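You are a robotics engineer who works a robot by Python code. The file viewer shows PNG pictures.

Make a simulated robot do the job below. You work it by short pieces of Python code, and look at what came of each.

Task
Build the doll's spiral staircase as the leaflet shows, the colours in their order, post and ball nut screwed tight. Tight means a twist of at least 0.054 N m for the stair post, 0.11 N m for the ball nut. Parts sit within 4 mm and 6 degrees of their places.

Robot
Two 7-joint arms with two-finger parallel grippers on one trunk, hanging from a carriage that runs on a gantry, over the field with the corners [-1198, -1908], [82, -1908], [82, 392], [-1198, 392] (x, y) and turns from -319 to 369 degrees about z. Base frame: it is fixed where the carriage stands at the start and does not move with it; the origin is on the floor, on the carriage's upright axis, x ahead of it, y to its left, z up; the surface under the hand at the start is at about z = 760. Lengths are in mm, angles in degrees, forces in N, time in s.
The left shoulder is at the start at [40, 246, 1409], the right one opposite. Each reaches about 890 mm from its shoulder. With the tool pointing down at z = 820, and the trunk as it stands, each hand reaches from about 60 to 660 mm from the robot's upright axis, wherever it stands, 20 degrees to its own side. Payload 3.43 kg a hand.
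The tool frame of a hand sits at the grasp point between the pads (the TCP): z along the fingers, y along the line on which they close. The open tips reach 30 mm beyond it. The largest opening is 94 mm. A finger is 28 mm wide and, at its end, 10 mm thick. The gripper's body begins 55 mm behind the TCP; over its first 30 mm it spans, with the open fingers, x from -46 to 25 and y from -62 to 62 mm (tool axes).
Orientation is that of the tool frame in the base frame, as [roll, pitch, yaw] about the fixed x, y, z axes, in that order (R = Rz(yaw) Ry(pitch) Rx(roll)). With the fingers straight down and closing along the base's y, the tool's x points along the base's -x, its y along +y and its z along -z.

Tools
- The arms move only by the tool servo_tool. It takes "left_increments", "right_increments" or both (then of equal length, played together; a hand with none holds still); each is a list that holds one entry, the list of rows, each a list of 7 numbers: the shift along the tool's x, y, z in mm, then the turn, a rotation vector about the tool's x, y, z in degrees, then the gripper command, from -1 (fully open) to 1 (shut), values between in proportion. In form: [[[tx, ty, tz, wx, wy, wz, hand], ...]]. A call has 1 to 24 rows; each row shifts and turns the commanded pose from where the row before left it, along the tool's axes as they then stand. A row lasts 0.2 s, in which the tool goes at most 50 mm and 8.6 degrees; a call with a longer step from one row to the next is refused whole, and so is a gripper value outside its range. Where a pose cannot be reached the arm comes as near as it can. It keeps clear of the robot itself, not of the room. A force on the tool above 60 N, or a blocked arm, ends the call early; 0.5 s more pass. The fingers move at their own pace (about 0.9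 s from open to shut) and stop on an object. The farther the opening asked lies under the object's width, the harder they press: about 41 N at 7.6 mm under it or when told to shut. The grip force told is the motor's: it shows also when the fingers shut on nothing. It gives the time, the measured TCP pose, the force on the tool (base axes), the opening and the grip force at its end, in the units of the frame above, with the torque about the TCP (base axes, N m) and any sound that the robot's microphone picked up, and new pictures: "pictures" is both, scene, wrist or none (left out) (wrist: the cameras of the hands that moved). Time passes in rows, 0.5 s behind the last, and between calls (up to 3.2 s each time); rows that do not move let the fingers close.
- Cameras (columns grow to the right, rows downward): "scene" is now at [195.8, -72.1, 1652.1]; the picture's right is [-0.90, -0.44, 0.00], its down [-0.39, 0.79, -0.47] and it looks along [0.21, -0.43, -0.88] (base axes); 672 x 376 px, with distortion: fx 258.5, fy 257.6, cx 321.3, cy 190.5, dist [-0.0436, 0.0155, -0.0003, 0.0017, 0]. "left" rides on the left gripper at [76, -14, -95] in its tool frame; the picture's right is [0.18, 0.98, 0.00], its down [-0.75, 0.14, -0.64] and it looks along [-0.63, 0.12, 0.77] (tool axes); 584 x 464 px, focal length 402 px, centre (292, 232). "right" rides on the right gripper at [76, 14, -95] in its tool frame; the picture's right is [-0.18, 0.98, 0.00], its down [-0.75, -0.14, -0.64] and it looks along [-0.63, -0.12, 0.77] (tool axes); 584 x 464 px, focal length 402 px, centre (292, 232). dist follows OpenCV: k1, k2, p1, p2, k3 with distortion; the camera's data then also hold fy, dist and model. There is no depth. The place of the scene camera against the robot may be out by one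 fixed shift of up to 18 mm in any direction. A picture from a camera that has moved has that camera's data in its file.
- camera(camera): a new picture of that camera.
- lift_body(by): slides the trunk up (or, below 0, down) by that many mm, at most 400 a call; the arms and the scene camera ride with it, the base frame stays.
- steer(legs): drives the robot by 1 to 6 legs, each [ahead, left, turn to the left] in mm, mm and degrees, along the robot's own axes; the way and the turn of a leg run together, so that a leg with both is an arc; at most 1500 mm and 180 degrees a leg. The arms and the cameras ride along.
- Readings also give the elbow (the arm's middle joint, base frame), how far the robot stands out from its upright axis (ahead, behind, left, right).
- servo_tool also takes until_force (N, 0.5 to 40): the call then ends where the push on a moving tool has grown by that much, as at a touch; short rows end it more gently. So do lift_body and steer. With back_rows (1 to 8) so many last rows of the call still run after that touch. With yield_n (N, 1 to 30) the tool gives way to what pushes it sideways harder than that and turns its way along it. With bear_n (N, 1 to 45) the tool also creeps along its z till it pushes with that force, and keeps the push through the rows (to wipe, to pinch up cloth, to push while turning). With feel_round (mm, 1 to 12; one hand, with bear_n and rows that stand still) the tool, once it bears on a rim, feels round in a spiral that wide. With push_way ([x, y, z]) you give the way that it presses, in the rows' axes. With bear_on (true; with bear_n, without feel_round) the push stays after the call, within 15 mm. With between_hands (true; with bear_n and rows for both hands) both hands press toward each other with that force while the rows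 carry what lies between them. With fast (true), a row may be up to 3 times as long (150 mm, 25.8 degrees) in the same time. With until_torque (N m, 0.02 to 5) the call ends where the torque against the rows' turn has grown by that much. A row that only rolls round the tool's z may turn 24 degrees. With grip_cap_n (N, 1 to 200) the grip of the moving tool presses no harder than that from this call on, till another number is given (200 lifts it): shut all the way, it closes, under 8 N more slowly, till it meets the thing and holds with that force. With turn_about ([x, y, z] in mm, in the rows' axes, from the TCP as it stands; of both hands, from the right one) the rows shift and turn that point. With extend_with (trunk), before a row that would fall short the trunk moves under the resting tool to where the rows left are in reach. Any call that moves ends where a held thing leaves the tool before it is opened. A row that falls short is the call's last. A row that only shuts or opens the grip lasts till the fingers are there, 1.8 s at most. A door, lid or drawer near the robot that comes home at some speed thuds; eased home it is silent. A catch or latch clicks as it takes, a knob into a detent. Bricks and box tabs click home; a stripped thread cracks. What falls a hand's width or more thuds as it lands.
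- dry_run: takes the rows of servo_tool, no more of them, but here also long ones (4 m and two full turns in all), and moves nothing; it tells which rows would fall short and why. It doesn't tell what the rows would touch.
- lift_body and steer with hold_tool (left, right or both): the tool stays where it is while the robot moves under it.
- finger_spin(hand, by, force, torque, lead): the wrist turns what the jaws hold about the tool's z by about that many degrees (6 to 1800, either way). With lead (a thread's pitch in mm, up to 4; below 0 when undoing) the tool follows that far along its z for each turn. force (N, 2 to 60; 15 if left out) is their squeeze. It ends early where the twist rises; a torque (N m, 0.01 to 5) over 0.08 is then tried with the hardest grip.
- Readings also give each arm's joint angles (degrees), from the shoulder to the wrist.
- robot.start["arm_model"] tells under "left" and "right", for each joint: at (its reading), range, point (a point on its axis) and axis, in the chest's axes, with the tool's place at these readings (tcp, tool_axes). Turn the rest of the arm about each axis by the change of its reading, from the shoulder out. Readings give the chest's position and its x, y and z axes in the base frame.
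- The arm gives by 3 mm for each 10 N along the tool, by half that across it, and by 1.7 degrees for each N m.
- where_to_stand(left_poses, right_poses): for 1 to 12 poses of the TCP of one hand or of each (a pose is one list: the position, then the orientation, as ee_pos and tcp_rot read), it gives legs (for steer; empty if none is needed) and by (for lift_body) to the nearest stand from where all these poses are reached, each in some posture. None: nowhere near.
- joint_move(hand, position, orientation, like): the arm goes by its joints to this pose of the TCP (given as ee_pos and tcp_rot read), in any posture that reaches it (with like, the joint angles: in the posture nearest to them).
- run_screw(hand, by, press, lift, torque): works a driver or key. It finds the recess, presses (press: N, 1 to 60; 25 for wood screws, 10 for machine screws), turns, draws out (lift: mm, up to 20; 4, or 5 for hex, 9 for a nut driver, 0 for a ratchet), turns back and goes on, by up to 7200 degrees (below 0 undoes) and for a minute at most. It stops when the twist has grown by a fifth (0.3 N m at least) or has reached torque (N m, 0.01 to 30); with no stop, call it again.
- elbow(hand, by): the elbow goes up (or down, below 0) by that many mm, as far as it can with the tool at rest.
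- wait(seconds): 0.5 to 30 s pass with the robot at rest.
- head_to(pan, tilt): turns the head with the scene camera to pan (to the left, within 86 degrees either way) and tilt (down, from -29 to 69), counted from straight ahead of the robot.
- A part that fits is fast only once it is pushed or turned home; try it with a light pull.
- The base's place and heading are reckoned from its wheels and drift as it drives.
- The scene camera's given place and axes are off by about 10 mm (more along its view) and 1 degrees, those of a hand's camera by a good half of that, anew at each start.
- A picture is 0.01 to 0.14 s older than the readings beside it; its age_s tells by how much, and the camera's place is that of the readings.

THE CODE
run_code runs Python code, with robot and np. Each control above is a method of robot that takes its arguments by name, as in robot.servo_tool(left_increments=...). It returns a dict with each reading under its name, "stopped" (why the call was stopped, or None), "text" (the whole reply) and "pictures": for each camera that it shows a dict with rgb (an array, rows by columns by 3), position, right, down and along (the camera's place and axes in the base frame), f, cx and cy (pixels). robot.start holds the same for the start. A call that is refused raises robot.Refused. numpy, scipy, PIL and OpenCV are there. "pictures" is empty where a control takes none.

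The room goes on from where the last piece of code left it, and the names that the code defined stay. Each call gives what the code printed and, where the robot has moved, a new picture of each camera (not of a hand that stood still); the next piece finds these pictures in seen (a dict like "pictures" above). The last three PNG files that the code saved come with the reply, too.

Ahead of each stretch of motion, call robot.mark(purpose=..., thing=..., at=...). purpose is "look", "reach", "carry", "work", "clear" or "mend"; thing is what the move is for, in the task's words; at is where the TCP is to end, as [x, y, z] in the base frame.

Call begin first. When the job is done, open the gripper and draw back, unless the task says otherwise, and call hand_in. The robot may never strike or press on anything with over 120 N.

Request:
begin()

```text
The code runs in /workdir/runs/start0.
time: 0.0
left_ee_pos: [533.1, -33.4, 1046.4]
left_tcp_rot: [180.0, 0.0, -180.0]
left_wrist_force: [-0.3, -0.1, -0.1]
left_ft_torque: [-0.01, -0.02, 0.04]
left_finger_gap: 94.1
left_grip_force: 0.0
left_joint angles: [32.6, -13.9, -32.4, 74.3, 20.2, -110.0, 15.3]
left_elbow: [234.9, 146.2, 1149.8]
right_ee_pos: [328.4, -421.9, 1051.6]
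right_tcp_rot: [-179.9, 0.0, 180.0]
right_wrist_force: [-0.8, 0.4, 0.2]
right_ft_torque: [-0.01, -0.01, 0.01]
right_finger_gap: 94.1
right_grip_force: 0.2
right_joint angles: [-38.1, 117.6, 3.0, 124.0, -46.7, -1.2, 133.8]
right_elbow: [161.8, -548.0, 1514.8]
trunk travel left (down, up): [-642.0, 139.0]
robot x, y, heading: [0.9, 0.5, -0.1]
stands out: [581.0, 94.0, 316.0, 629.0]
chest position: [-0.4, -0.9, 1408.2]
chest axes: [[1.0, 0.0, 0.0], [0.0, 1.0, 0.0], [0.0, 0.0, 1.0]]
head pan, tilt: [-63.6, 61.7]
at 0 s; pictures: scene, right, left
```

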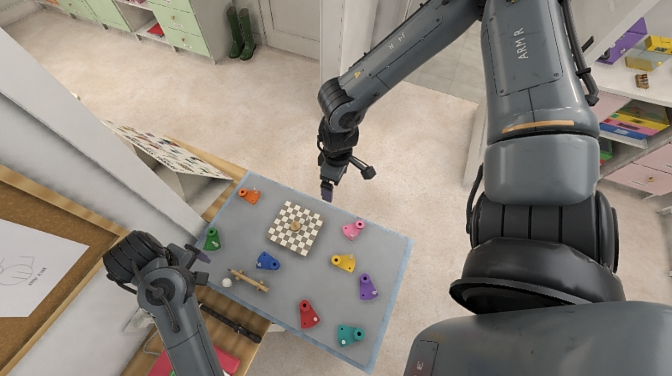

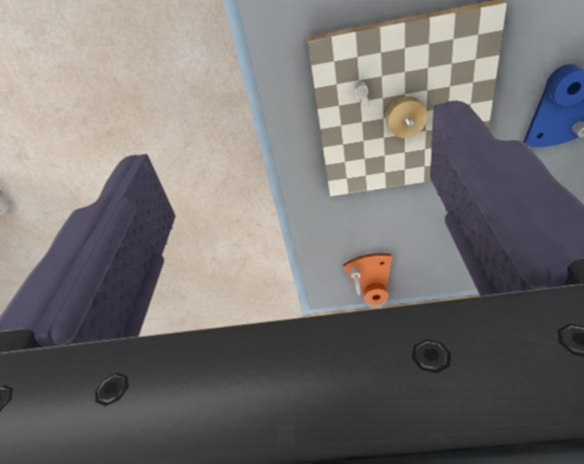

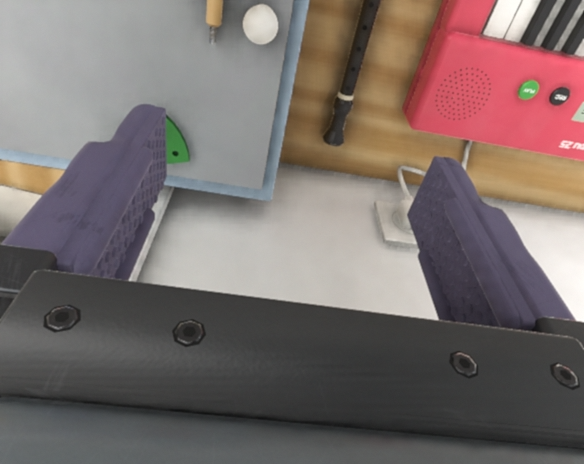

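```python
import numpy as np, cv2
from PIL import Image
st=robot.start
print(st.keys())
for k,v in st['pictures'].items():
    print(k,{a:b for a,b in v.items() if a!='rgb'})
print(st['arm_model'])
im=st['pictures']['scene']['rgb']
def up(im,box,s,name):
    x0,y0,x1,y1=box
    Image.fromarray(im[y0:y1,x0:x1]).resize(((x1-x0)*s,(y1-y0)*s),Image.BICUBIC).save(name)
up(im,(180,160,430,376),5,'a.png')
up(im,(80,90,260,230),6,'b.png')
```

```text
dict_keys(['stopped', 'text', 'time', 'left_ee_pos', 'left_tcp_rot', 'left_wrist_force', 'left_ft_torque', 'left_finger_gap', 'left_grip_force', 'left_joint angles', 'left_elbow', 'right_ee_pos', 'right_tcp_rot', 'right_wrist_force', 'right_ft_torque', 'right_finger_gap', 'right_grip_force', 'right_joint angles', 'right_elbow', 'trunk travel left (down, up)', 'robot x, y, heading', 'stands out', 'chest position', 'chest axes', 'head pan, tilt', 'pictures', 'arm_model'])
scene {'position': array([ 195.8,  -72.1, 1652.1]), 'right': array([-0.8958, -0.4444,  0.    ]), 'down': array([-0.3911,  0.7885, -0.4746]), 'along': array([ 0.2109, -0.4252, -0.8802]), 'f': 258.5, 'cx': 321.3, 'cy': 190.5, 'fy': 257.6, 'dist': array([-0.0436,  0.0155, -0.0003,  0.0017,  0.    ]), 'model': 'radial', 'age_s': 0.038}
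right {'position': array([ 252.7, -406.3, 1146.4]), 'right': array([0.1839, 0.983 , 0.0028]), 'down': array([ 0.753 , -0.1427,  0.6423]), 'along': array([ 0.6317, -0.116 , -0.7664]), 'f': 402.2, 'cx': 292.0, 'cy': 232.0, 'age_s': 0.046}
left {'position': array([ 457.8,  -48.3, 1142.8]), 'right': array([-1.851e-01,  9.827e-01,  3.000e-04]), 'down': array([0.7531, 0.1417, 0.6425]), 'along': array([ 0.6313,  0.1191, -0.7663]), 'f': 402.2, 'cx': 292.0, 'cy': 232.0, 'age_s': 0.022}
{'left': {'at': [32.63, -13.9, -32.38, 74.3, 20.16, -110.02, 15.33], 'range': [[-66.0, 170.0], [-23.0, 147.0], [-147.0, 147.0], [2.0, 144.0], [-84.0, 84.0], [-115.0, 115.0], [-172.0, 172.0]], 'point': [[40.0, 173.2, 0.0], [40.0, 246.2, 0.0], [93.2, 221.8, -83.1], [237.4, 148.6, -259.3], [462.7, -14.3, -197.8], [533.5, -33.7, -171.0], [533.5, -33.7, -226.0]], 'axis': [[0.0, -1.0, 0.0], [0.8422, 0.0, 0.5392], [-0.5234, 0.2402, 0.8175], [-0.5604, -0.8198, -0.118], [-0.3302, 0.0905, 0.9396], [-0.2643, -0.9644, 0.0], [0.0, 0.0, 1.0]], 'slides': [False, False, False, False, False, False, False], 'tcp': [533.5, -33.7, -361.0], 'tool_axes': [[-1.0, 0.0, 0.0], [0.0, 1.0, 0.0], [0.0, 0.0, -1.0]]}, 'right': {'at': [-38.09, 117.65, 2.96, 123.95, -46.72, -1.19, 133.79], 'range': [[-66.0, 170.0], [-23.0, 147.0], [-147.0, 147.0], [2.0, 144.0], [-84.0, 84.0], [-115.0, 115.0], [-172.0, 172.0]], 'point': [[40.0, -173.2, 0.0], [40.0, -246.2, 0.0], [69.1, -336.2, 37.1], [162.5, -545.5, 105.6], [330.0, -422.4, -89.0], [328.9, -421.2, -167.1], [328.9, -421.2, -222.1]], 'axis': [[0.0, -1.0, 0.0], [-0.787, 0.0, 0.617], [0.2863, -0.8858, 0.3652], [0.5051, 0.4634, 0.728], [0.6922, -0.7214, -0.0211], [0.7215, 0.6924, 0.0003], [0.0, 0.0004, -1.0]], 'slides': [False, False, False, False, False, False, False], 'tcp': [328.9, -421.2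, -357.1], 'tool_axes': [[-1.0, -0.0004, 0.0], [-0.0004, 1.0, 0.0004], [0.0, 0.0004, -1.0]]}}
at 0 s; pictures: a.png, b.png
```

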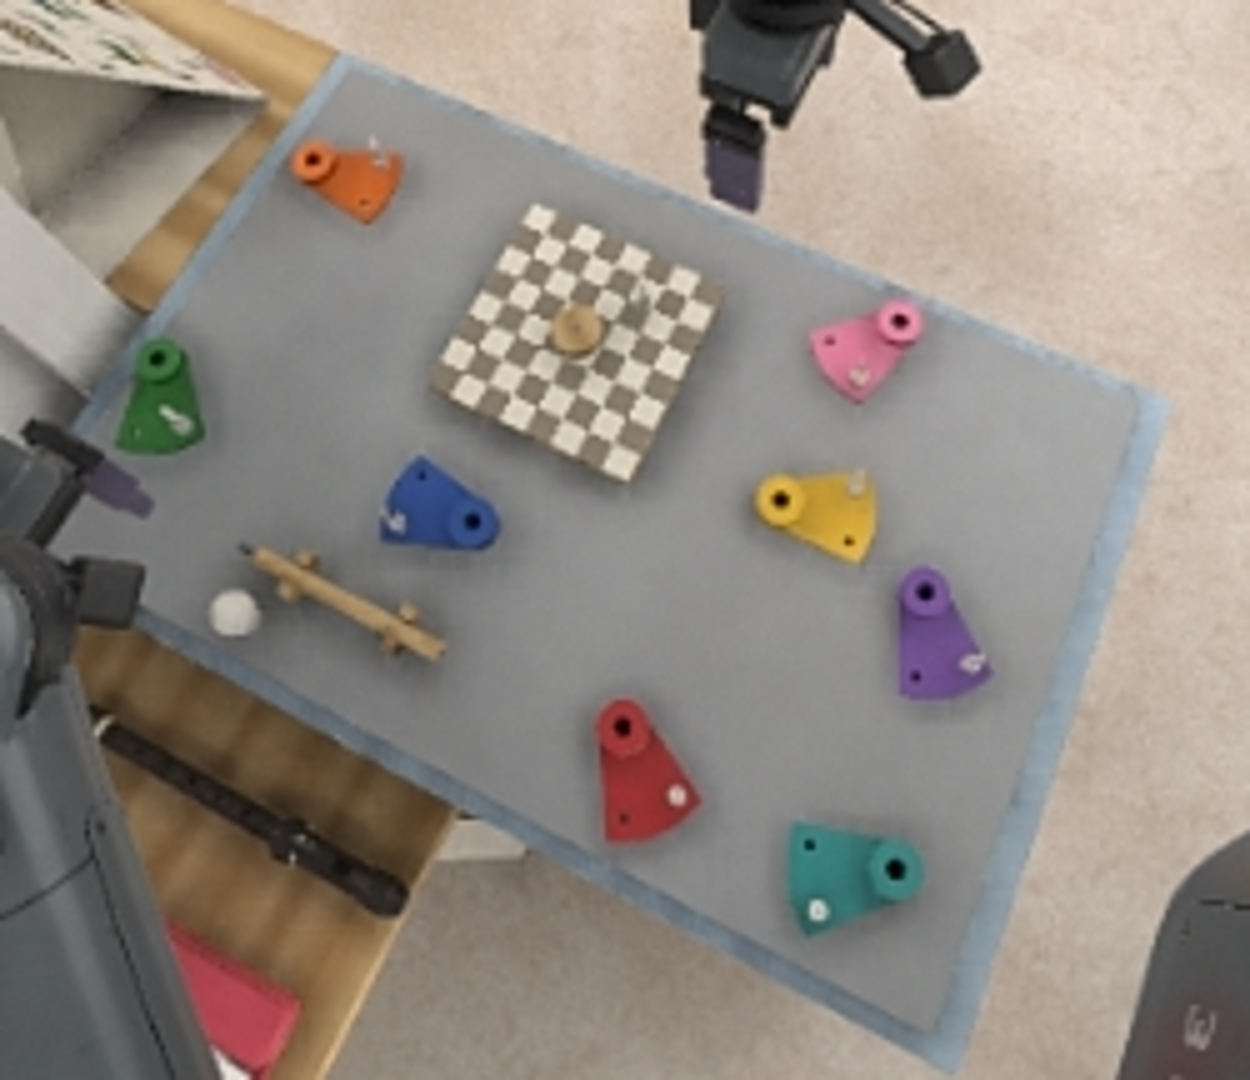

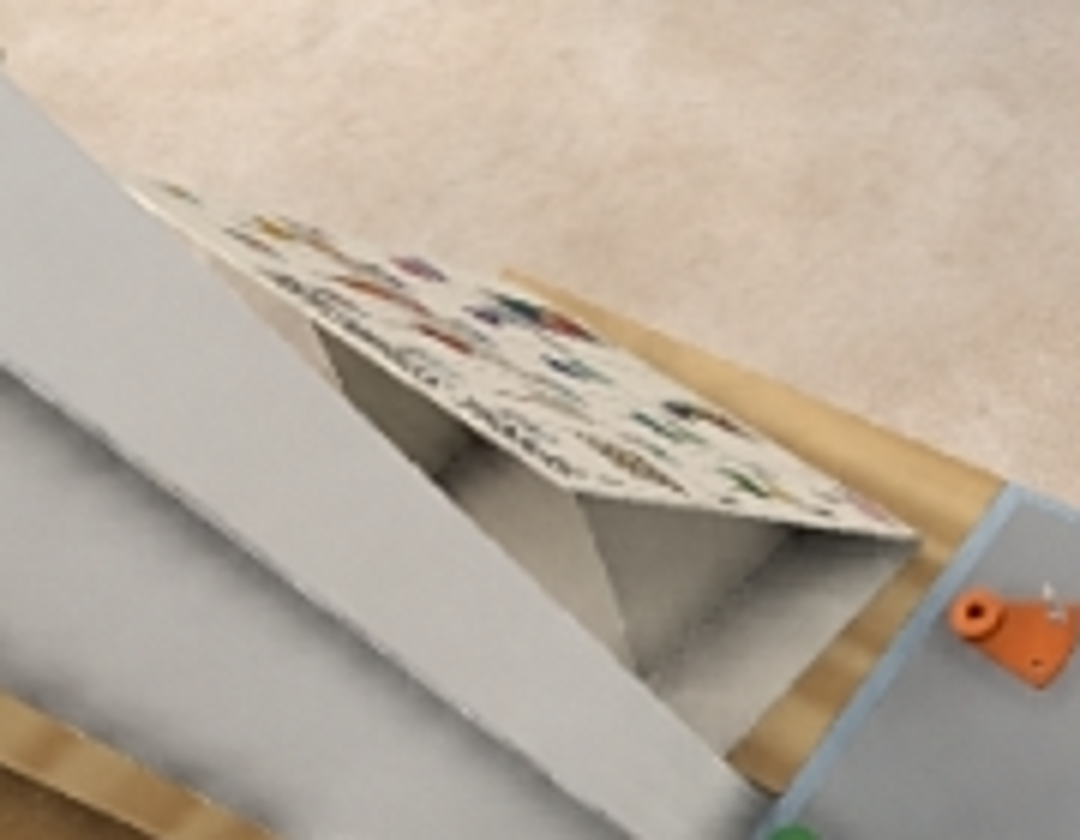

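```python
from scipy.spatial.transform import Rotation as Rot
np.set_printoptions(precision=1,suppress=True,linewidth=160)
def ray(p,u,v):
    if 'dist' in p and p['dist'] is not None:
        K=np.array([[p['f'],0,p['cx']],[0,p.get('fy',p['f']),p['cy']],[0,0,1.]])
        x,y=cv2.undistortPoints(np.array([[[u,v]]],float),K,np.array(p['dist'],float))[0,0]
    else:
        x=(u-p['cx'])/p['f']; y=(v-p['cy'])/p['f']
    d=np.array(p['along'])+x*np.array(p['right'])+y*np.array(p['down'])
    return np.array(p['position'],float),d/np.linalg.norm(d)
def onz(p,u,v,z):
    o,d=ray(p,u,v); return o+d*(z-o[2])/d[2]
def proj(p,X):
    X=np.atleast_2d(np.array(X,float))-p['position']
    c=np.stack([X@p['right'],X@p['down'],X@p['along']],1)
    if 'dist' in p and p['dist'] is not None:
        K=np.array([[p['f'],0,p['cx']],[0,p.get('fy',p['f']),p['cy']],[0,0,1.]])
        return cv2.projectPoints(c,np.zeros(3),np.zeros(3),K,np.array(p['dist'],float))[0][:,0]
    return np.stack([p['cx']+p['f']*c[:,0]/c[:,2],p['cy']+p['f']*c[:,1]/c[:,2]],1)
def tri(obs):
    A=np.zeros((3,3));b=np.zeros(3);rs=[]
    for p,u,v in obs:
        o,d=ray(p,u,v);M=np.eye(3)-np.outer(d,d);A+=M;b+=M@o;rs.append((o,M))
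    X=np.linalg.solve(A,b)
    return X,[round(float(np.linalg.norm(M@(X-o))),1) for o,M in rs]
S0=st['pictures']['scene'];R0=st['pictures']['right'];L0=st['pictures']['left']
def a(u,v): return (180+(u+.5)/5-.5,160+(v+.5)/5-.5)
def b(u,v): return (80+(u+.5)/6-.5,90+(v+.5)/6-.5)
for n,uv in dict(m1=(345,55),m2=(1170,400),m3=(955,1072),m4=(130,625),orange=(313,160),green=(158,358),blue=(473,522),pink=(900,321),yellow=(781,500),purple=(926,592),red=(622,727),teal=(896,870),ball=(234,612),post1=(243,549),post2=(440,651),base=(577,328),c1=(535,203),c2=(725,285),c3=(630,482),c4=(432,385)).items():
    print(n,onz(S0,*a(*uv),760),onz(S0,*a(*uv),780))
for n,uv in dict(l_bl=(918,538),t=(505,270),t2=(1010,485),back=(725,765)).items():
    print(n,onz(S0,*b(*uv),760))
for z in (850,900,950,1000,1050):
    print(z,onz(S0,*b(570,492),z),onz(S0,*b(120,180),z))
print(tri([(S0,*a(313,160)),(R0,376,297)]))
print(tri([(S0,*a(535,203)),(R0,330,196)]))
print(tri([(S0,*a(725,285)),(R0,309,40)]))
print(tri([(S0,*a(234,612)),(L0,260,24)]))
up(R0['rgb'],(280,0,584,320),4,'a.png')
up(L0['rgb'],(130,0,330,200),5,'b.png')
```

```text
m1 [ 718.8 -453.7  760. ] [ 707.1 -445.1  780. ]
m2 [  25.4 -470.3  760. ] [  29.2 -461.3  780. ]
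m3 [ 16.2 -27.1 760. ] [ 20.2 -28.1 780. ]
m4 [595.6 -13.4 760. ] [586.7 -14.7 780. ]
orange [ 686.1 -360.3  760. ] [ 675.1 -353.9  780. ]
green [ 694.3 -172.8  760. ] [ 683.1 -170.6  780. ]
blue [ 426.6 -175.1  760. ] [ 421.4 -172.8  780. ]
pink [ 221.8 -440.7  760. ] [ 221.2 -432.4  780. ]
yellow [ 244.8 -282.7  760. ] [ 243.7 -278.   780. ]
purple [ 132.4 -269.7  760. ] [ 133.8 -265.3  780. ]
red [ 274.4 -105.9  760. ] [ 272.6 -105.1  780. ]
teal [  86.7 -108.2  760. ] [  89.1 -107.4  780. ]
ball [538.4 -52.  760. ] [530.7 -52.4 780. ]
post1 [557.3 -88.7 760. ] [549.2 -88.3 780. ]
post2 [402.6 -93.2 760. ] [398.  -92.7 780. ]
base [ 431.5 -330.5  760. ] [ 426.2 -324.7  780. ]
c1 [ 510.3 -405.6  760. ] [ 503.2 -398.1  780. ]
c2 [ 349.4 -409.3  760. ] [ 346.  -401.8  780. ]
c3 [ 343.5 -247.5  760. ] [ 340.2 -243.6  780. ]
c4 [ 503.6 -245.8  760. ] [ 496.7 -241.9  780. ]
l_bl [ 753.9 -390.   760. ]
t [1178.3 -444.   760. ]
t2 [ 721.9 -453.2  760. ]
back [ 765.8 -199.3  760. ]
850 [ 914.1 -288.2  850. ] [1394.2 -346.7  850. ]
900 [ 869.4 -274.7  900. ] [1319.5 -329.6  900. ]
950 [ 824.6 -261.2  950. ] [1244.8 -312.5  950. ]
1000 [ 779.8 -247.8 1000. ] [1170.1 -295.4 1000. ]
1050 [ 735.  -234.3 1050. ] [1095.4 -278.2 1050. ]
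(array([ 683.4, -363. ,  777.8]), [9.5, 9.5])
(array([ 511.8, -406.9,  770.5]), [6.6, 6.6])
(array([ 350.4, -408.1,  764.8]), [1.9, 1.9])
(array([553.6, -55.9, 725.1]), [5.0, 5.0])
at 0 s; pictures: a.png, b.png
```

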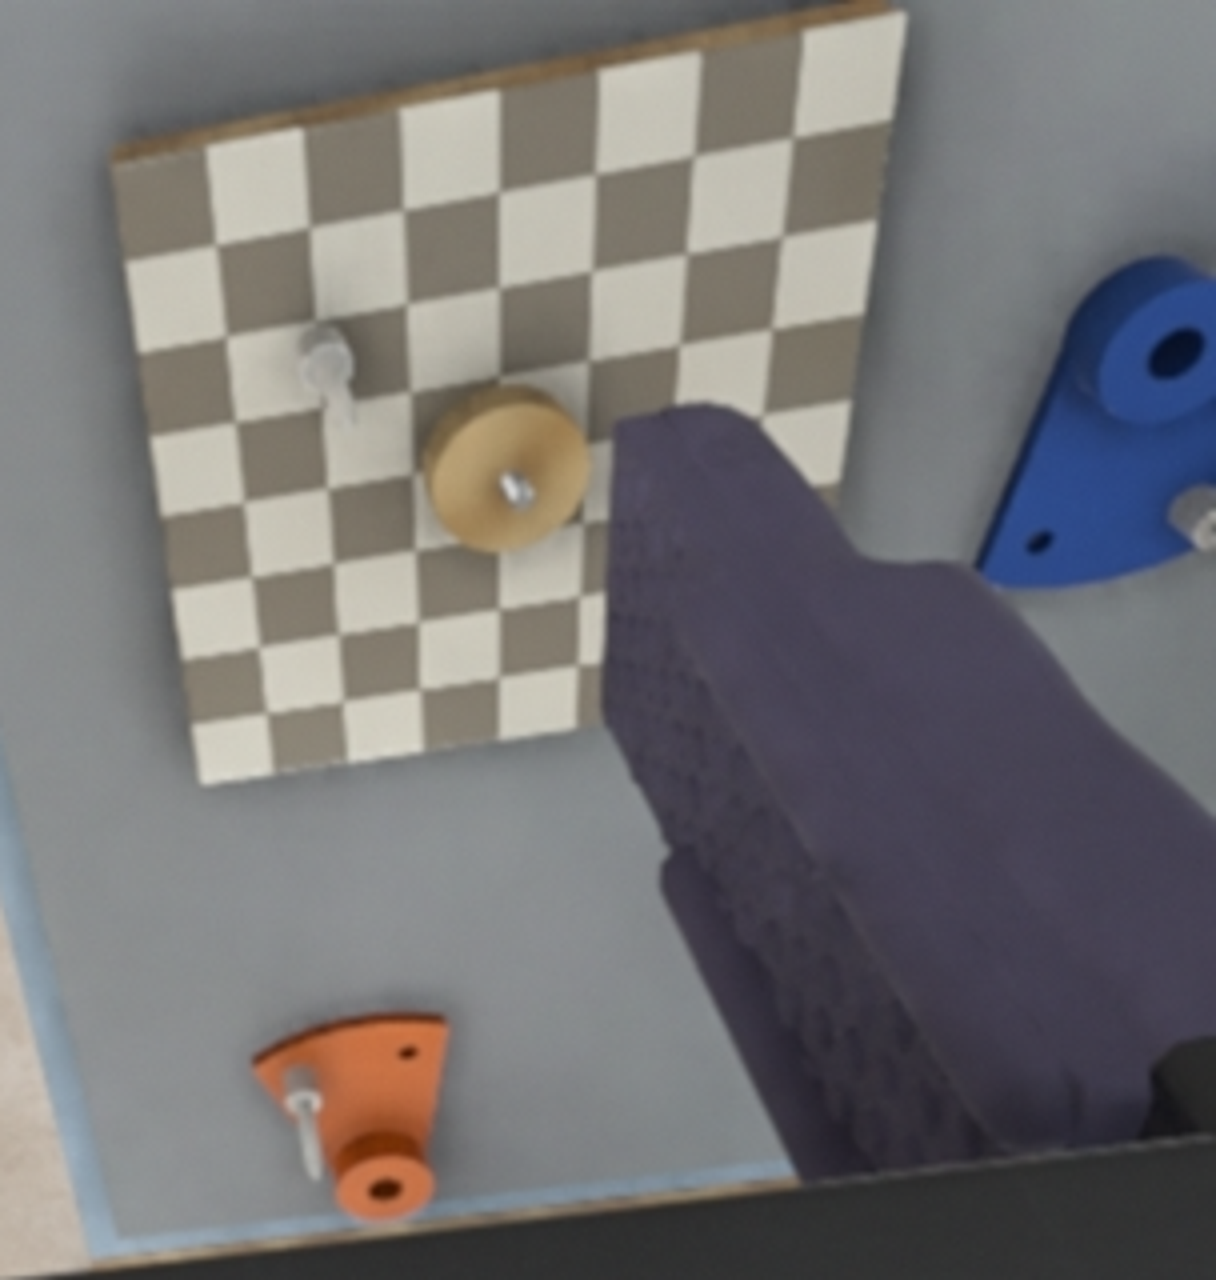

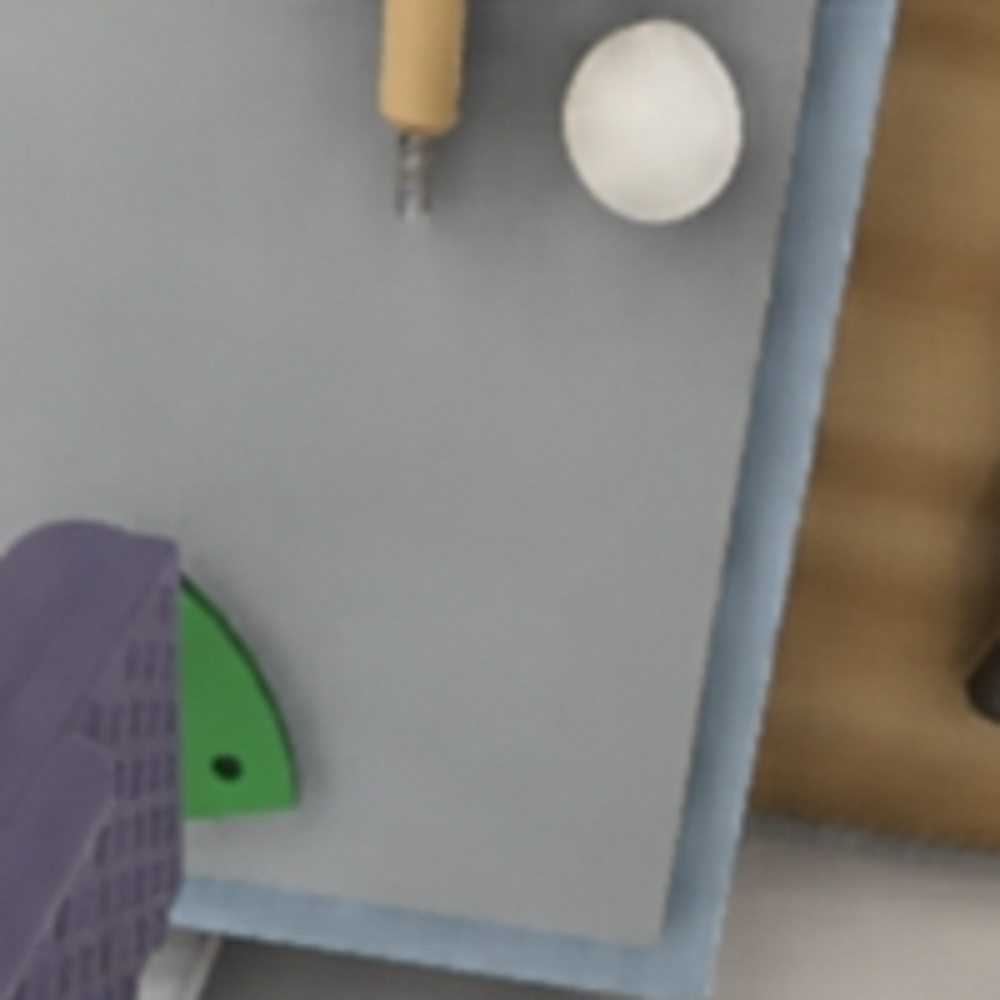

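```python
robot.mark(purpose="look",thing="table and leaflet",at=[328,-422,1052])
r=robot.head_to(pan=-5,tilt=62)
print(r['text'])
S1=r['pictures']['scene']
up(S1['rgb'],(0,0,672,376),2,'a.png')
```

```text
time: 1.7
left_ee_pos: [533.1, -33.4, 1046.3]
left_tcp_rot: [180.0, 0.0, -180.0]
left_wrist_force: [-0.5, -0.7, 0.2]
left_ft_torque: [-0.02, 0.0, -0.03]
left_finger_gap: 94.1
left_grip_force: 0.1
left_joint angles: [32.6, -13.9, -32.4, 74.3, 20.2, -110.0, 15.3]
left_elbow: [234.9, 146.2, 1149.8]
right_ee_pos: [328.4, -421.9, 1051.6]
right_tcp_rot: [-179.9, 0.0, 180.0]
right_wrist_force: [0.1, 0.0, 0.3]
right_ft_torque: [-0.02, -0.03, -0.01]
right_finger_gap: 94.1
right_grip_force: 0.0
right_joint angles: [-38.1, 117.6, 3.0, 124.0, -46.7, -1.2, 133.8]
right_elbow: [161.8, -548.0, 1514.8]
trunk travel left (down, up): [-642.0, 139.0]
robot x, y, heading: [0.9, 0.5, -0.1]
stands out: [581.0, 94.0, 316.0, 629.0]
chest position: [-0.4, -0.9, 1408.2]
chest axes: [[1.0, 0.0, 0.0], [0.0, 1.0, 0.0], [0.0, 0.0, 1.0]]
head pan, tilt: [-4.9, 62.0]
at 2 s; pictures: scene, a.png
```

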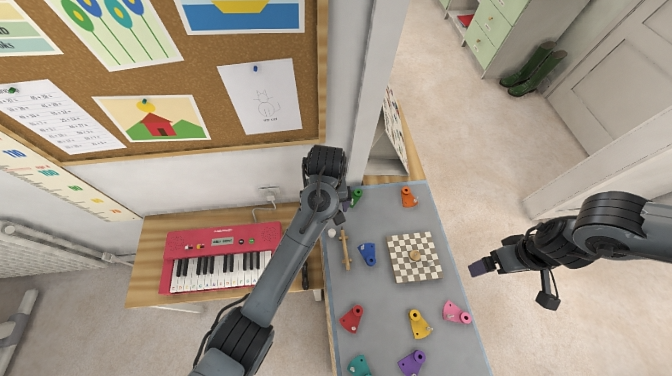

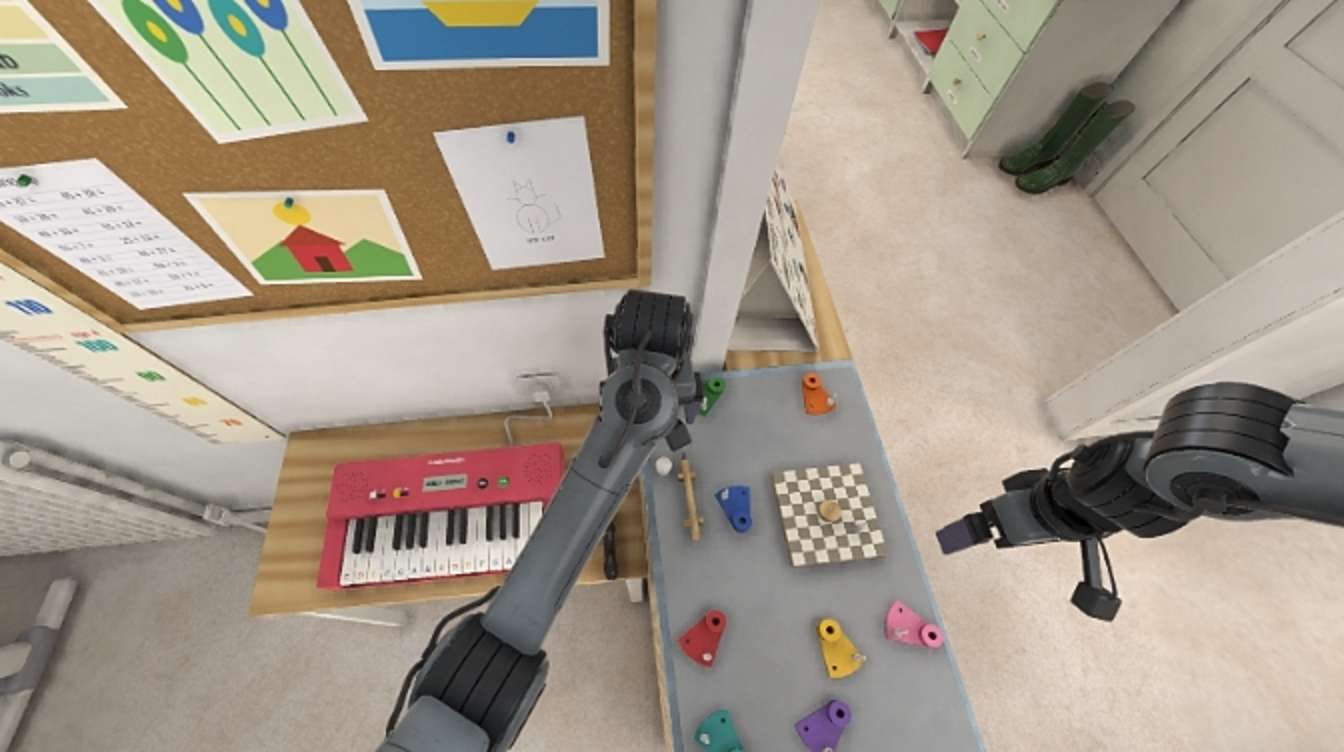

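```python
for n,uv,z in [('post_r',(1062,440),0),('post_r2',(1047,403),0),('post_l',(724,368),760),('post_l2',(697,372),760),('m1',(853,361),760),('lf',(817,350),760)]:
    print(n,onz(S1,uv[0]/2,uv[1]/2,z))
AM=st['arm_model']
def fk(h,q,full=False):
    m=AM[h];R=np.eye(3);t=np.zeros(3);pts=[];axs=[]
    for i in range(7):
        ax=np.array(m['axis'][i]);ax=ax/np.linalg.norm(ax);p=np.array(m['point'][i])
        pts.append(R@p+t);axs.append(R@ax)
        Ri=cv2.Rodrigues(ax*np.radians(q[i]-m['at'][i]))[0]
        t=R@(p-Ri@p)+t;R=R@Ri
    P=R@np.array(m['tcp'])+t;RT=R@np.array(m['tool_axes']).T
    return (P,RT,np.array(pts),np.array(axs)) if full else (P,RT)
def rv(R): return Rot.from_matrix(R).as_rotvec()
def ik(h,P,R,q0,it=80,center=0.0):
    lim=np.array(AM[h]['range']);q=np.array(q0,float)
    for k in range(it):
        p,Rt,pts,axs=fk(h,q,True)
        e=np.r_[(P-p)/300,rv(R@Rt.T)]
        if np.linalg.norm(e)<5e-4 and (center==0 or k>it//2): break
        J=np.vstack([np.cross(axs,p-pts).T/300,axs.T])
        Ji=J.T@np.linalg.inv(J@J.T+1e-3*np.eye(6))
        dq=Ji@e
        if center and k<=it//2:
            u=(q-lim.mean(1))/(np.ptp(lim,axis=1)/2)
            dq+=(np.eye(7)-Ji@J)@(-center*u**3)
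        dq*=min(1,0.4/max(np.abs(dq).max(),1e-9))
        q=np.clip(q+np.degrees(dq),lim[:,0],lim[:,1])
    p,Rt=fk(h,q)
    return q,np.linalg.norm(P-p),np.degrees(np.linalg.norm(rv(R@Rt.T)))
for h in ('left','right'):
    P,R,pts,axs=fk(h,[0]*7,True);print(h,P);print(np.round(R,2));print(np.c_[pts,axs])
print([m for m in dir(robot) if not m.startswith('_')])
```

```text
post_r [  757.3 -1512.9     0. ]
post_r2 [  899.8 -1524.8     0. ]
post_l [ 727.6 -210.8  760. ]
post_l2 [ 723.1 -156.3  760. ]
m1 [ 721.4 -471.8  760. ]
lf [ 753.  -405.6  760. ]
left [  39.9  246.3 -889.9]
[[-1.  0. -0.]
 [ 0.  1.  0.]
 [ 0.  0. -1.]]
[[  40.   173.2    0.     0.    -1.     0. ]
 [  40.   246.2    0.     1.     0.    -0. ]
 [  40.   246.2 -101.6    0.    -0.     1. ]
 [  71.3  246.2 -338.7   -0.    -1.    -0. ]
 [  39.9  246.2 -621.8    1.    -0.    -0. ]
 [  40.   246.3 -699.9   -0.    -1.    -0. ]
 [  39.9  246.3 -754.9    0.    -0.     1. ]]
right [  39.9 -246.3 -889.9]
[[-1.  0. -0.]
 [ 0.  1.  0.]
 [ 0.  0. -1.]]
[[  40.  -173.2    0.     0.    -1.     0. ]
 [  40.  -246.2    0.    -1.     0.     0. ]
 [  40.  -246.2 -101.6   -0.     0.    -1. ]
 [  71.3 -246.3 -338.8   -0.    -1.    -0. ]
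 [  40.  -246.2 -621.8   -1.     0.     0. ]
 [  40.  -246.2 -699.9    0.    -1.    -0. ]
 [  40.  -246.2 -754.9   -0.     0.    -1. ]]
['Refused', 'start']
at 2 s; pictures: none, as the robot has not moved
```

```python
from scipy.spatial.transform import Slerp
last=dict(r)
def upd(r):
    last.update({k:v for k,v in r.items() if k!='pictures'}); return r
def pose(h,r=None):
    r=r or last
    return np.array(r[h+'_ee_pos'],float),Rot.from_euler('xyz',r[h+'_tcp_rot'],degrees=True).as_matrix()
def eul(R): return [float(x) for x in Rot.from_matrix(R).as_euler('xyz',degrees=True)]
def Rz(d): return Rot.from_euler('z',d,degrees=True).as_matrix()
def Ry(d): return Rot.from_euler('y',d,degrees=True).as_matrix()
def Rx(d): return Rot.from_euler('x',d,degrees=True).as_matrix()
DOWN=np.diag([-1.,1,-1])
def ori(yaw,tilt=0):
    # yaw 0, tilt 0: start orientation. tilt>0: fingers swing toward azimuth yaw (camera underneath); tilt<0: fingers point to yaw+180 (camera on top)
    return Rz(yaw)@Ry(-tilt)@DOWN
def g_of(mm): return float(np.clip(1-2*mm/94.,-1,1))
GR={'left':-1.,'right':-1.}
CAM={}
for h,p in (('left',L0),('right',R0)):
    P,R=pose(h,st)
    CAM[h]=(R.T@(p['position']-P),R.T@np.stack([p['right'],p['down'],p['along']],1))
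    print(h,CAM[h][0],np.round(CAM[h][1],3).tolist())
def vcam(h,P,R):
    M=R@CAM[h][1]
    return dict(position=P+R@CAM[h][0],right=M[:,0],down=M[:,1],along=M[:,2],f=402.2,cx=292.,cy=232.)
def plan(h,wps,start=None,step=40,ang=8.0):
    P0,R0_=start[:2] if start else pose(h); g0=start[2] if start else GR[h]
    out=[]
    for w in wps:
        P1=np.array(w[0],float) if w[0] is not None else P0
        R1=w[1] if w[1] is not None else R0_
        g1=w[2] if len(w)>2 and w[2] is not None else g0
        d=rv(R1@R0_.T)
        n=max(1,int(np.ceil(np.linalg.norm(P1-P0)/step)),int(np.ceil(np.degrees(np.linalg.norm(d))/ang)))
        if len(w)>3 and w[3]: n=max(n,w[3])
        for i in range(1,n+1):
            s=i/n
            out.append((P0+(P1-P0)*s,Rot.from_rotvec(d*s).as_matrix()@R0_,g0+(g1-g0)*s))
        P0,R0_,g0=P1,R1,g1
    return out
def rows_of(start,poses):
    P0,R0_=start[:2];rows=[]
    for P,R,g in poses:
        rows.append([float(x) for x in np.r_[R0_.T@(P-P0),np.degrees(rv(R0_.T@R)),g]]);P0,R0_=P,R
    return rows
def simpath(h,poses,chest=None,q=None,center=0.0):
    chest=np.array(last['chest position'] if chest is None else chest,float);q=np.array(last[h+'_joint angles'] if q is None else q,float)
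    A=np.array(last['chest axes']).T
    out=[]
    for P,R,*_ in poses:
        q,e,ea=ik(h,A.T@(P-chest),A.T@R,q,center=center,it=30);out.append(np.r_[q,e,ea,A@fk(h,q,True)[2][3]+chest])
    return np.array(out)
def brief(r,hs=('left','right')):
    print('t',r['time'],'stopped:',r['stopped'],'chest',r.get('chest position'))
    for h in hs:
        print(' ',h,r[h+'_ee_pos'],r[h+'_tcp_rot'],'F',r[h+'_wrist_force'],'T',r[h+'_ft_torque'],'gap',r[h+'_finger_gap'],'gf',r[h+'_grip_force'],'q',r[h+'_joint angles'],'elb',r[h+'_elbow'])
    known=('time','left_','right_','trunk travel','robot x','stands out','chest ','head pan')
    for l in r['text'].split('\n'):
        if not l.startswith(known): print('  >>',l)
LF=np.array([[754,-398,760],[1165,-398,760],[1165,-250,1020],[754,-250,1020]])
for P,yaw,tilt in [((700,-760,1050),62,38),((740,-760,1030),72,42),((760,-730,1040),75,38),((800,-740,1040),82,40)]:
    R=ori(yaw,tilt);P=np.array(P,float)
    c=vcam('right',P,R)
    print(P,yaw,tilt,c['position'],proj(c,LF).round().tolist())
    s=(pose('right')[0]+[50,-290,0],pose('right')[1],-1)
    print(simpath('right',plan('right',[(P,R)],start=s),chest=(50,-290,1408))[-1])
```

```text
left [ 75.3 -14.9 -96.4] [[0.185, -0.753, -0.631], [0.983, 0.142, 0.119], [-0.0, -0.642, 0.766]]
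right [ 75.7  15.4 -94.8] [[-0.184, -0.753, -0.632], [0.983, -0.144, -0.115], [-0.005, -0.642, 0.767]]
[ 700. -760. 1050.] 62 38 [ 631.  -857.  1078.1] [[398.0, 47.0], [185.0, 154.0], [252.0, 296.0], [470.0, 257.0]]
[ -66.   133.7   15.2   57.4   20.6   49.7   92.1  142.3   11.6  321.5 -775.5 1478. ]
[ 740. -760. 1030.] 72 42 [ 688.3 -869.1 1049.8] [[380.0, 40.0], [134.0, 133.0], [205.0, 287.0], [432.0, 253.0]]
[ -66.   130.9   28.2   50.4   15.    61.5   78.6  242.6   20.   314.  -782.6 1477.6]
[ 760. -730. 1040.] 75 38 [ 714.5 -840.  1068.1] [[376.0, 46.0], [117.0, 139.0], [187.0, 306.0], [428.0, 269.0]]
[ -66.   137.    23.8   48.9   16.3   60.9   82.1  226.    18.   336.  -757.9 1486.2]
[ 800. -740. 1040.] 82 40 [ 768.2 -855.6 1064. ] [[376.0, 39.0], [94.0, 119.0], [163.0, 296.0], [412.0, 260.0]]
[ -66.   145.1   42.5   19.6    2.8   79.9   65.4  432.1   36.1  364.2 -712.8 1504.8]
at 2 s; pictures: none, as the robot has not moved
```

```python
rng=np.random.default_rng(0)
def postures(h,P,R,chest,n=30):
    lim=np.array(AM[h]['range']);res=[]
    for k in range(n):
        q0=lim[:,0]+np.ptp(lim,axis=1)*rng.uniform(.15,.85,7)
        q,e,ea=ik(h,np.array(P,float)-chest,R,q0,it=60)
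        if e<1 and ea<.3:
            m=np.minimum(q-lim[:,0],lim[:,1]-q).min()
            res.append(np.r_[q,m,fk(h,q,True)[2][3]+chest])
    res=np.array(res)
    return res[np.argsort(-res[:,7])] if len(res) else res
ch=np.array([50,-290,1340.])
for P,yaw,tilt in [((700,-760,1050),62,38),((760,-730,1040),75,44)]:
    R=ori(yaw,tilt)
    print(proj(vcam('right',np.array(P,float),R),LF).round().tolist())
    print(postures('right',P,R,ch)[:10])
print(postures('right',(428,-327,930),ori(0),ch)[:10])
```

```text
[[398.0, 47.0], [185.0, 154.0], [252.0, 296.0], [470.0, 257.0]]
[[  91.7   45.9 -118.9   39.8  -46.1   54.1   41.9   28.1  345.7 -760.5 1332.7]
 [  86.7   39.2 -108.7   23.9  -63.3   53.9   24.4   20.7  370.2 -727.4 1313.9]
 [  86.3   37.8 -108.9   21.1  -64.7   54.9   22.7   19.1  374.4 -720.7 1311.6]
 [  86.3   37.6 -108.9   20.6  -65.    55.1   22.4   18.6  375.2 -719.4 1311.2]
 [  86.2   37.4 -109.    20.3  -65.2   55.2   22.1   18.3  375.7 -718.5 1310.9]
 [  86.    36.7 -109.3   18.9  -65.6   55.9   21.5   16.9  377.8 -715.  1309.7]
 [  86.    36.7 -109.3   18.9  -65.7   55.9   21.4   16.9  377.9 -714.9 1309.7]
 [  68.3   17.    38.3   27.    61.3  -99.7 -153.2   15.3  394.8 -654.1 1245.4]
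 [  85.8   35.6 -110.1   16.9  -66.2   57.2   20.7   14.9  380.9 -709.7 1307.8]
 [  62.4   21.    62.1   28.2  -60.3 -100.5  -47.1   14.5  368.3 -683.3 1211. ]]
[[374.0, 4.0], [105.0, 105.0], [183.0, 272.0], [422.0, 235.0]]
[]
[[ 109.7   -4.1 -142.5  108.5  -33.7    4.5 -164.9    4.5  415.2 -493.1 1430.1]
 [   5.4    0.9  -36.   109.6    9.7 -113.7   26.9    1.3  147.  -523.2 1004.9]
 [   6.4    2.1  -37.9  109.5   13.8 -113.9   24.9    1.1  152.3 -529.5 1005.6]
 [   0.5   -7.9  -24.2  109.4  -17.3 -114.1   40.4    0.9  121.4 -477.1 1006.5]
 [   7.5    3.2  -39.8  109.4   18.  -114.1   22.8    0.9  158.  -535.4 1006.7]]
at 2 s; pictures: none, as the robot has not moved
```

```python
robot.mark(purpose="reach",thing="working stand at the table",at=[396,-712,1052])
r=upd(robot.steer(legs=[[68,-290,0]]))
print(r['text'])
S2=r['pictures']['scene']
up(S2['rgb'],(0,0,672,376),2,'a.png')
```

```text
time: 4.0
left_ee_pos: [604.1, -325.5, 1046.8]
left_tcp_rot: [180.0, 0.0, -179.5]
left_wrist_force: [-0.2, 0.2, -0.2]
left_ft_torque: [0.0, 0.03, -0.02]
left_finger_gap: 94.1
left_grip_force: 0.1
left_joint angles: [32.6, -13.9, -32.4, 74.3, 20.2, -110.0, 15.3]
left_elbow: [305.4, -144.6, 1149.6]
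right_ee_pos: [402.6, -714.1, 1051.1]
right_tcp_rot: [-180.0, 0.0, -179.4]
right_wrist_force: [0.6, 0.1, 0.6]
right_ft_torque: [-0.02, 0.04, 0.01]
right_finger_gap: 94.1
right_grip_force: 0.0
right_joint angles: [-38.1, 117.6, 3.0, 124.0, -46.7, -1.2, 133.8]
right_elbow: [237.5, -842.9, 1515.7]
trunk travel left (down, up): [-642.0, 139.0]
robot x, y, heading: [67.4, -295.4, 0.3]
stands out: [581.0, 94.0, 315.0, 629.0]
chest position: [70.0, -294.3, 1409.1]
chest axes: [[1.0, 0.0077, 0.0001], [-0.0077, 1.0, -0.0001], [-0.0001, 0.0001, 1.0]]
head pan, tilt: [-4.9, 62.0]
at 4 s; pictures: scene, right, left, a.png
```

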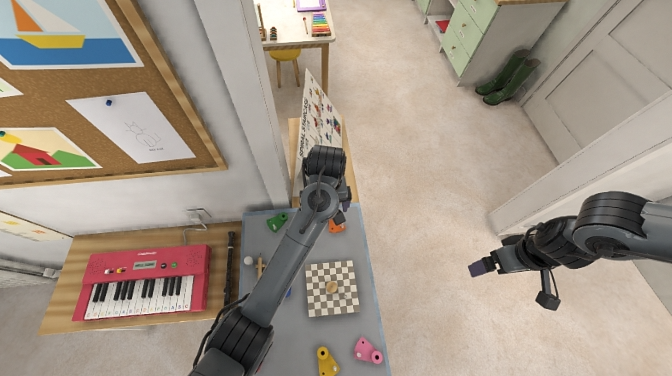

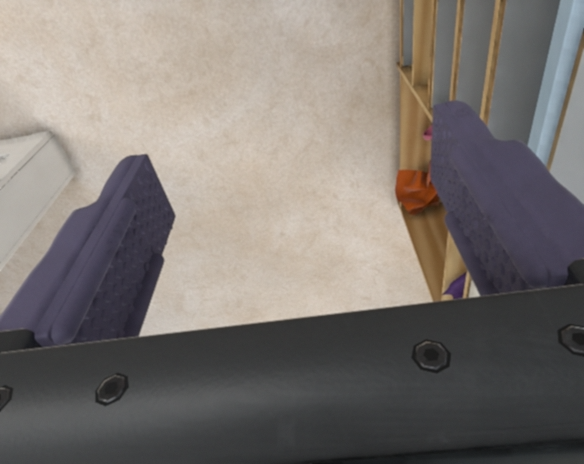

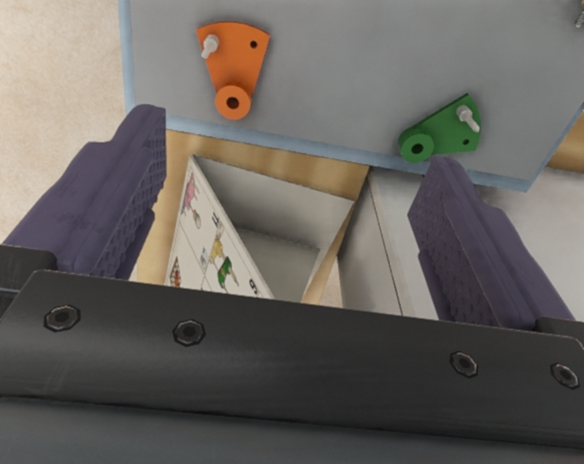

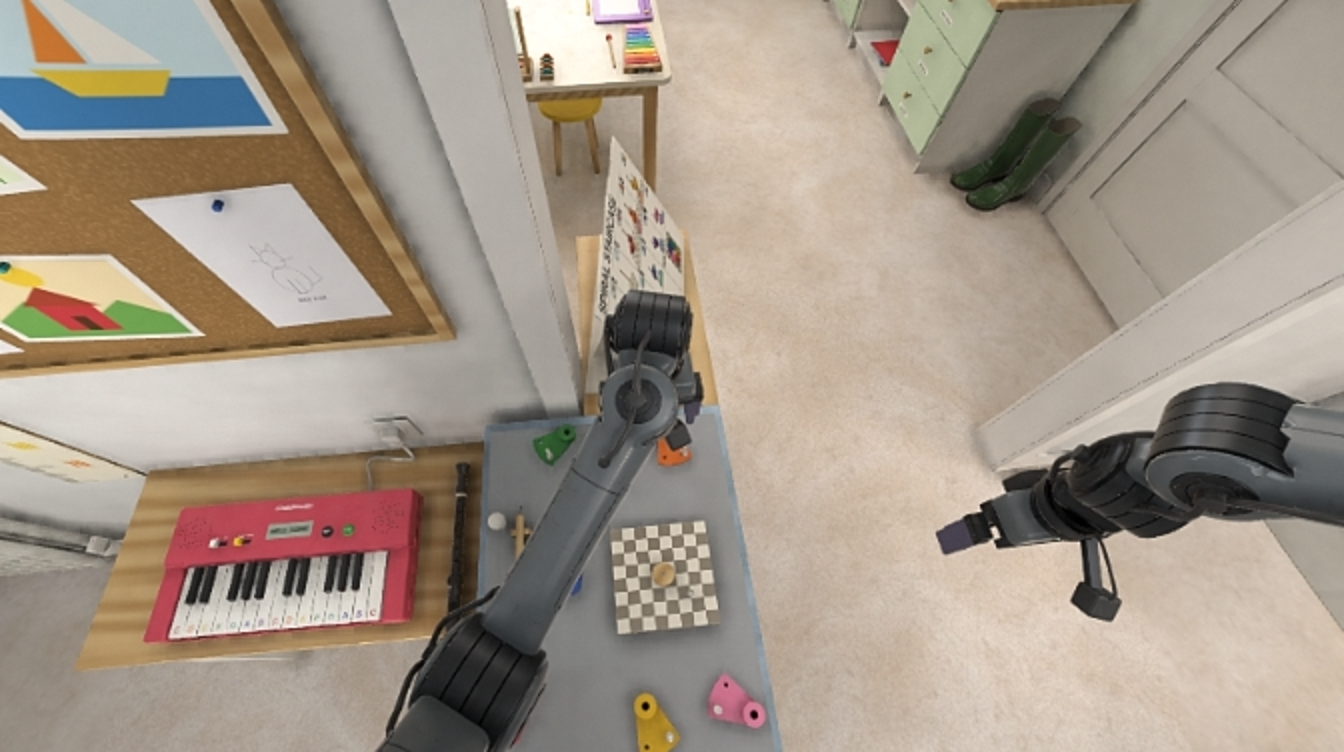

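```python
L2=seen['left'];R2=seen['right']
print(tri([(S0,*b(120,180)),(S2,306.5,68.5)]), tri([(S0,*b(918,538)),(L2,192,156)]))
ch=np.array(last['chest position'])
for P,yaw,tilt in [((680,-660,1100),50,30),((720,-660,1120),57,34),((700,-640,1080),50,32)]:
    R=ori(yaw,tilt);P=np.array(P,float)
    c=vcam('right',P,R)
    print(c['position'],proj(c,LF).round().tolist())
    print(postures('right',P,R,ch)[:5])
    d=robot.dry_run(right_increments=[rows_of(pose('right'),plan('right',[(P,R)]))])
    print(d['text'])
```

```text
(array([1260.8, -314.3,  945.1]), [5.0, 5.0]) (array([ 804.1, -417.2,  684.3]), [2.4, 2.4])
[ 595.6 -736.6 1144.3] [[392.0, 11.0], [209.0, 167.0], [283.0, 311.0], [510.0, 244.0]]
[[  83.5   58.1  -93.8   77.8  -53.8   13.4   62.5   30.2  314.  -811.6 1383.8]
 [  99.4   56.1 -120.    80.5  -40.2   20.1   71.9   27.   321.  -806.7 1428.2]
 [  56.1   51.1  -45.    71.3  -75.7   -5.7   47.5    8.3  313.  -790.4 1299.2]
 [  46.1  -10.6   55.    81.   -36.6 -109.6  -55.9    5.4  365.6 -503.4 1187.7]
 [  38.3   -0.2   23.8   80.1   42.3 -110.2 -109.5    4.8  342.4 -551.9 1160.9]]
every row is in reach
[ 644.  -748.7 1156.3] [[391.0, -42.0], [177.0, 122.0], [252.0, 276.0], [490.0, 207.0]]
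[[  92.    50.7 -107.1   65.1  -47.9   28.7   57.4   36.1  348.  -783.6 1408.1]
 [  96.7   50.1 -116.5   66.8  -41.3   31.4   62.4   30.5  348.8 -782.4 1423. ]
 [  97.3   50.  -117.8   67.1  -40.4   31.8   63.2   29.2  349.  -782.1 1425.1]
 [  82.4   50.3  -88.1   61.3  -59.6   21.7   48.1   24.4  348.4 -781.2 1378.4]
 [  78.9   49.7  -80.8   59.7  -63.6   18.5   44.8   20.4  349.2 -778.8 1367.3]]
every row is in reach
[ 614.6 -717.8 1120.3] [[400.0, -13.0], [202.0, 157.0], [281.0, 308.0], [524.0, 242.0]]
[[  82.7   54.   -97.    73.9  -48.    14.8   63.7   36.   331.8 -796.4 1376.7]
 [  82.2   54.1  -96.1   73.9  -48.5   14.5   63.4   35.5  331.5 -796.5 1375.3]
 [  77.    53.9  -87.2   72.7  -53.    11.8   59.9   31.   329.5 -795.8 1360.1]
 [  65.2   51.7  -65.7   69.8  -63.1    3.8   52.    20.9  326.4 -788.6 1323.2]
 [  62.    50.5  -59.4   68.9  -65.9    1.    49.7   18.1  326.1 -784.8 1312.3]]
every row is in reach
at 4 s; pictures: scene
```

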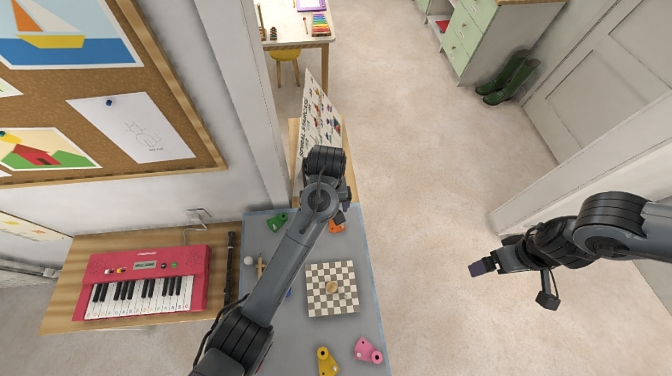

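```python
LF=np.array([[804,-417,684],[1260,-417,684],[1260,-314,945],[804,-314,945]])
for P,yaw,tilt in [((750,-660,1020),50,25),((750,-660,1010),52,28),((760,-650,1020),52,24)]:
    R=ori(yaw,tilt);P=np.array(P,float)
    c=vcam('right',P,R)
    print(c['position'],proj(c,LF).round().tolist())
    print(postures('right',P,R,ch)[:3])
    d=robot.dry_run(right_increments=[rows_of(pose('right'),plan('right',[(P,R)]))])
    print(d['text'])
```

```text
[ 668.3 -733.3 1074. ] [[399.0, 27.0], [199.0, 200.0], [249.0, 345.0], [511.0, 260.0]]
[[  82.5   35.6 -110.5   44.2  -45.7   27.2   60.    36.5  398.5 -713.9 1359.9]
 [  84.    35.7 -115.    45.7  -42.4   28.8   63.5   32.   398.8 -714.9 1365.7]
 [  78.9   35.  -100.    40.3  -52.8   22.7   52.1   31.2  398.6 -709.6 1347. ]]
right hand would fall short: row 7, 8, 9 (row 7: joint 1, 2 at its end (1 is at the shoulder); short by 17.0 mm and 2.0 degrees; another posture of the arm reaches the last pose; with extend_with the robot looks for a place from which the rows are in reach)
[ 669.3 -738.2 1058.2] [[393.0, 17.0], [184.0, 188.0], [236.0, 334.0], [498.0, 257.0]]
[[  79.3   35.9 -106.2   41.7  -45.2   28.4   55.    38.8  395.4 -714.6 1346.1]
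 [  48.     8.5   37.5   42.1  -44.4  -81.5  -40.6   31.5  373.3 -609.7 1205.1]
 [  50.1   14.2   29.6   34.4  -56.2  -73.4  -26.6   27.8  376.6 -638.6 1221.9]]
right hand would fall short: row 7, 8, 9 (row 7: joint 1, 2 at its end (1 is at the shoulder); short by 25.0 mm and 4.0 degrees; another posture of the arm reaches the last pose; with extend_with the robot looks for a place from which the rows are in reach)
[ 681.5 -725.4 1075.8] [[395.0, 27.0], [187.0, 201.0], [235.0, 351.0], [506.0, 264.0]]
[[  82.3   30.7 -112.4   37.3  -47.    30.8   57.7   34.6  411.8 -688.3 1356.4]
 [  51.    10.9   29.3   37.4  -46.8  -79.6  -32.9   33.9  383.4 -619.5 1222.6]
 [  49.3    7.2   32.9   42.9  -35.9  -83.9  -44.4   30.2  380.2 -599.8 1211. ]]
right hand would fall short: row 8, 9, 10 (row 8: joint 1, 2 at its end (1 is at the shoulder); short by 36.0 mm and 5.0 degrees; another posture of the arm reaches the last pose; with extend_with the robot looks for a place from which the rows are in reach)
at 4 s; pictures: scene
```

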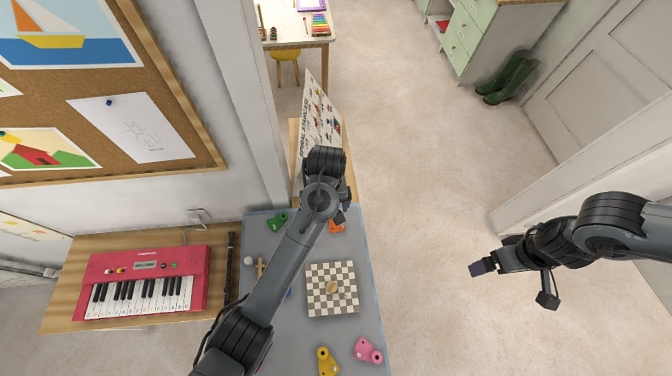

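```python
P=np.array([750,-660,1015.]);R=ori(50,28)
ps=postures('right',P,R,ch,40);print(ps[:6])
q0=np.array(last['right_joint angles']);q1=ps[0,:7]
for s in np.linspace(0,1,9):
    p,Rt,pts,_=fk('right',q0+(q1-q0)*s,True);print(p+ch,pts[3]+ch,np.round(Rt[:,2],2))
print(proj(vcam('right',P,R),LF))
```

```text
[[  46.3    3.3   40.3   50.4  -28.3  -86.1  -54.7   26.3  370.  -580.2 1193.3]
 [  46.2    2.8   40.4   51.   -25.5  -86.5  -57.3   25.8  370.  -577.1 1192.7]
 [  46.2    0.6   39.9   53.3  -11.1  -87.6  -70.4   23.6  370.8 -564.2 1191.9]
 [  48.    -1.2   38.2   52.8   15.2  -87.4  -93.8   21.8  378.5 -552.6 1200.6]
 [  48.4   -1.3   38.1   52.4   18.   -87.2  -96.3   21.7  379.9 -552.1 1202.3]
 [  49.5   -1.5   38.    51.2   24.8  -86.5 -102.6   21.5  383.9 -551.2 1207.6]]
[ 398.8 -714.9 1052. ] [ 232.4 -839.9 1514.5] [ 0.  0. -1.]
[ 530.2 -766.8 1113.6] [ 175.5 -869.2 1467.5] [ 0.4 -0.  -0.9]
[ 606.  -851.6 1192.6] [ 139.5 -879.3 1401.1] [ 0.7 -0.2 -0.7]
[ 625.5 -947.6 1242.5] [ 130.7 -869.7 1325.9] [ 0.8 -0.4 -0.5]
[  615.4 -1022.4  1233.5] [ 150.2 -840.9 1254.5] [ 0.7 -0.5 -0.5]
[  612.3 -1043.   1168.8] [ 193.9 -794.5 1198.8] [ 0.6 -0.5 -0.6]
[ 640.4 -987.4 1081.9] [ 253.  -733.  1167.8] [ 0.5 -0.3 -0.8]
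[ 696.2 -853.4 1019.2] [ 316.  -660.2 1166.2] [ 0.4 -0.  -0.9]
[ 750. -660. 1015.] [ 370.  -580.2 1193.3] [ 0.3  0.4 -0.9]
[[399.2   9.1]
 [195.2 185.8]
 [247.7 330. ]
 [509.4 248.8]]
at 4 s; pictures: none, as the robot has not moved
```

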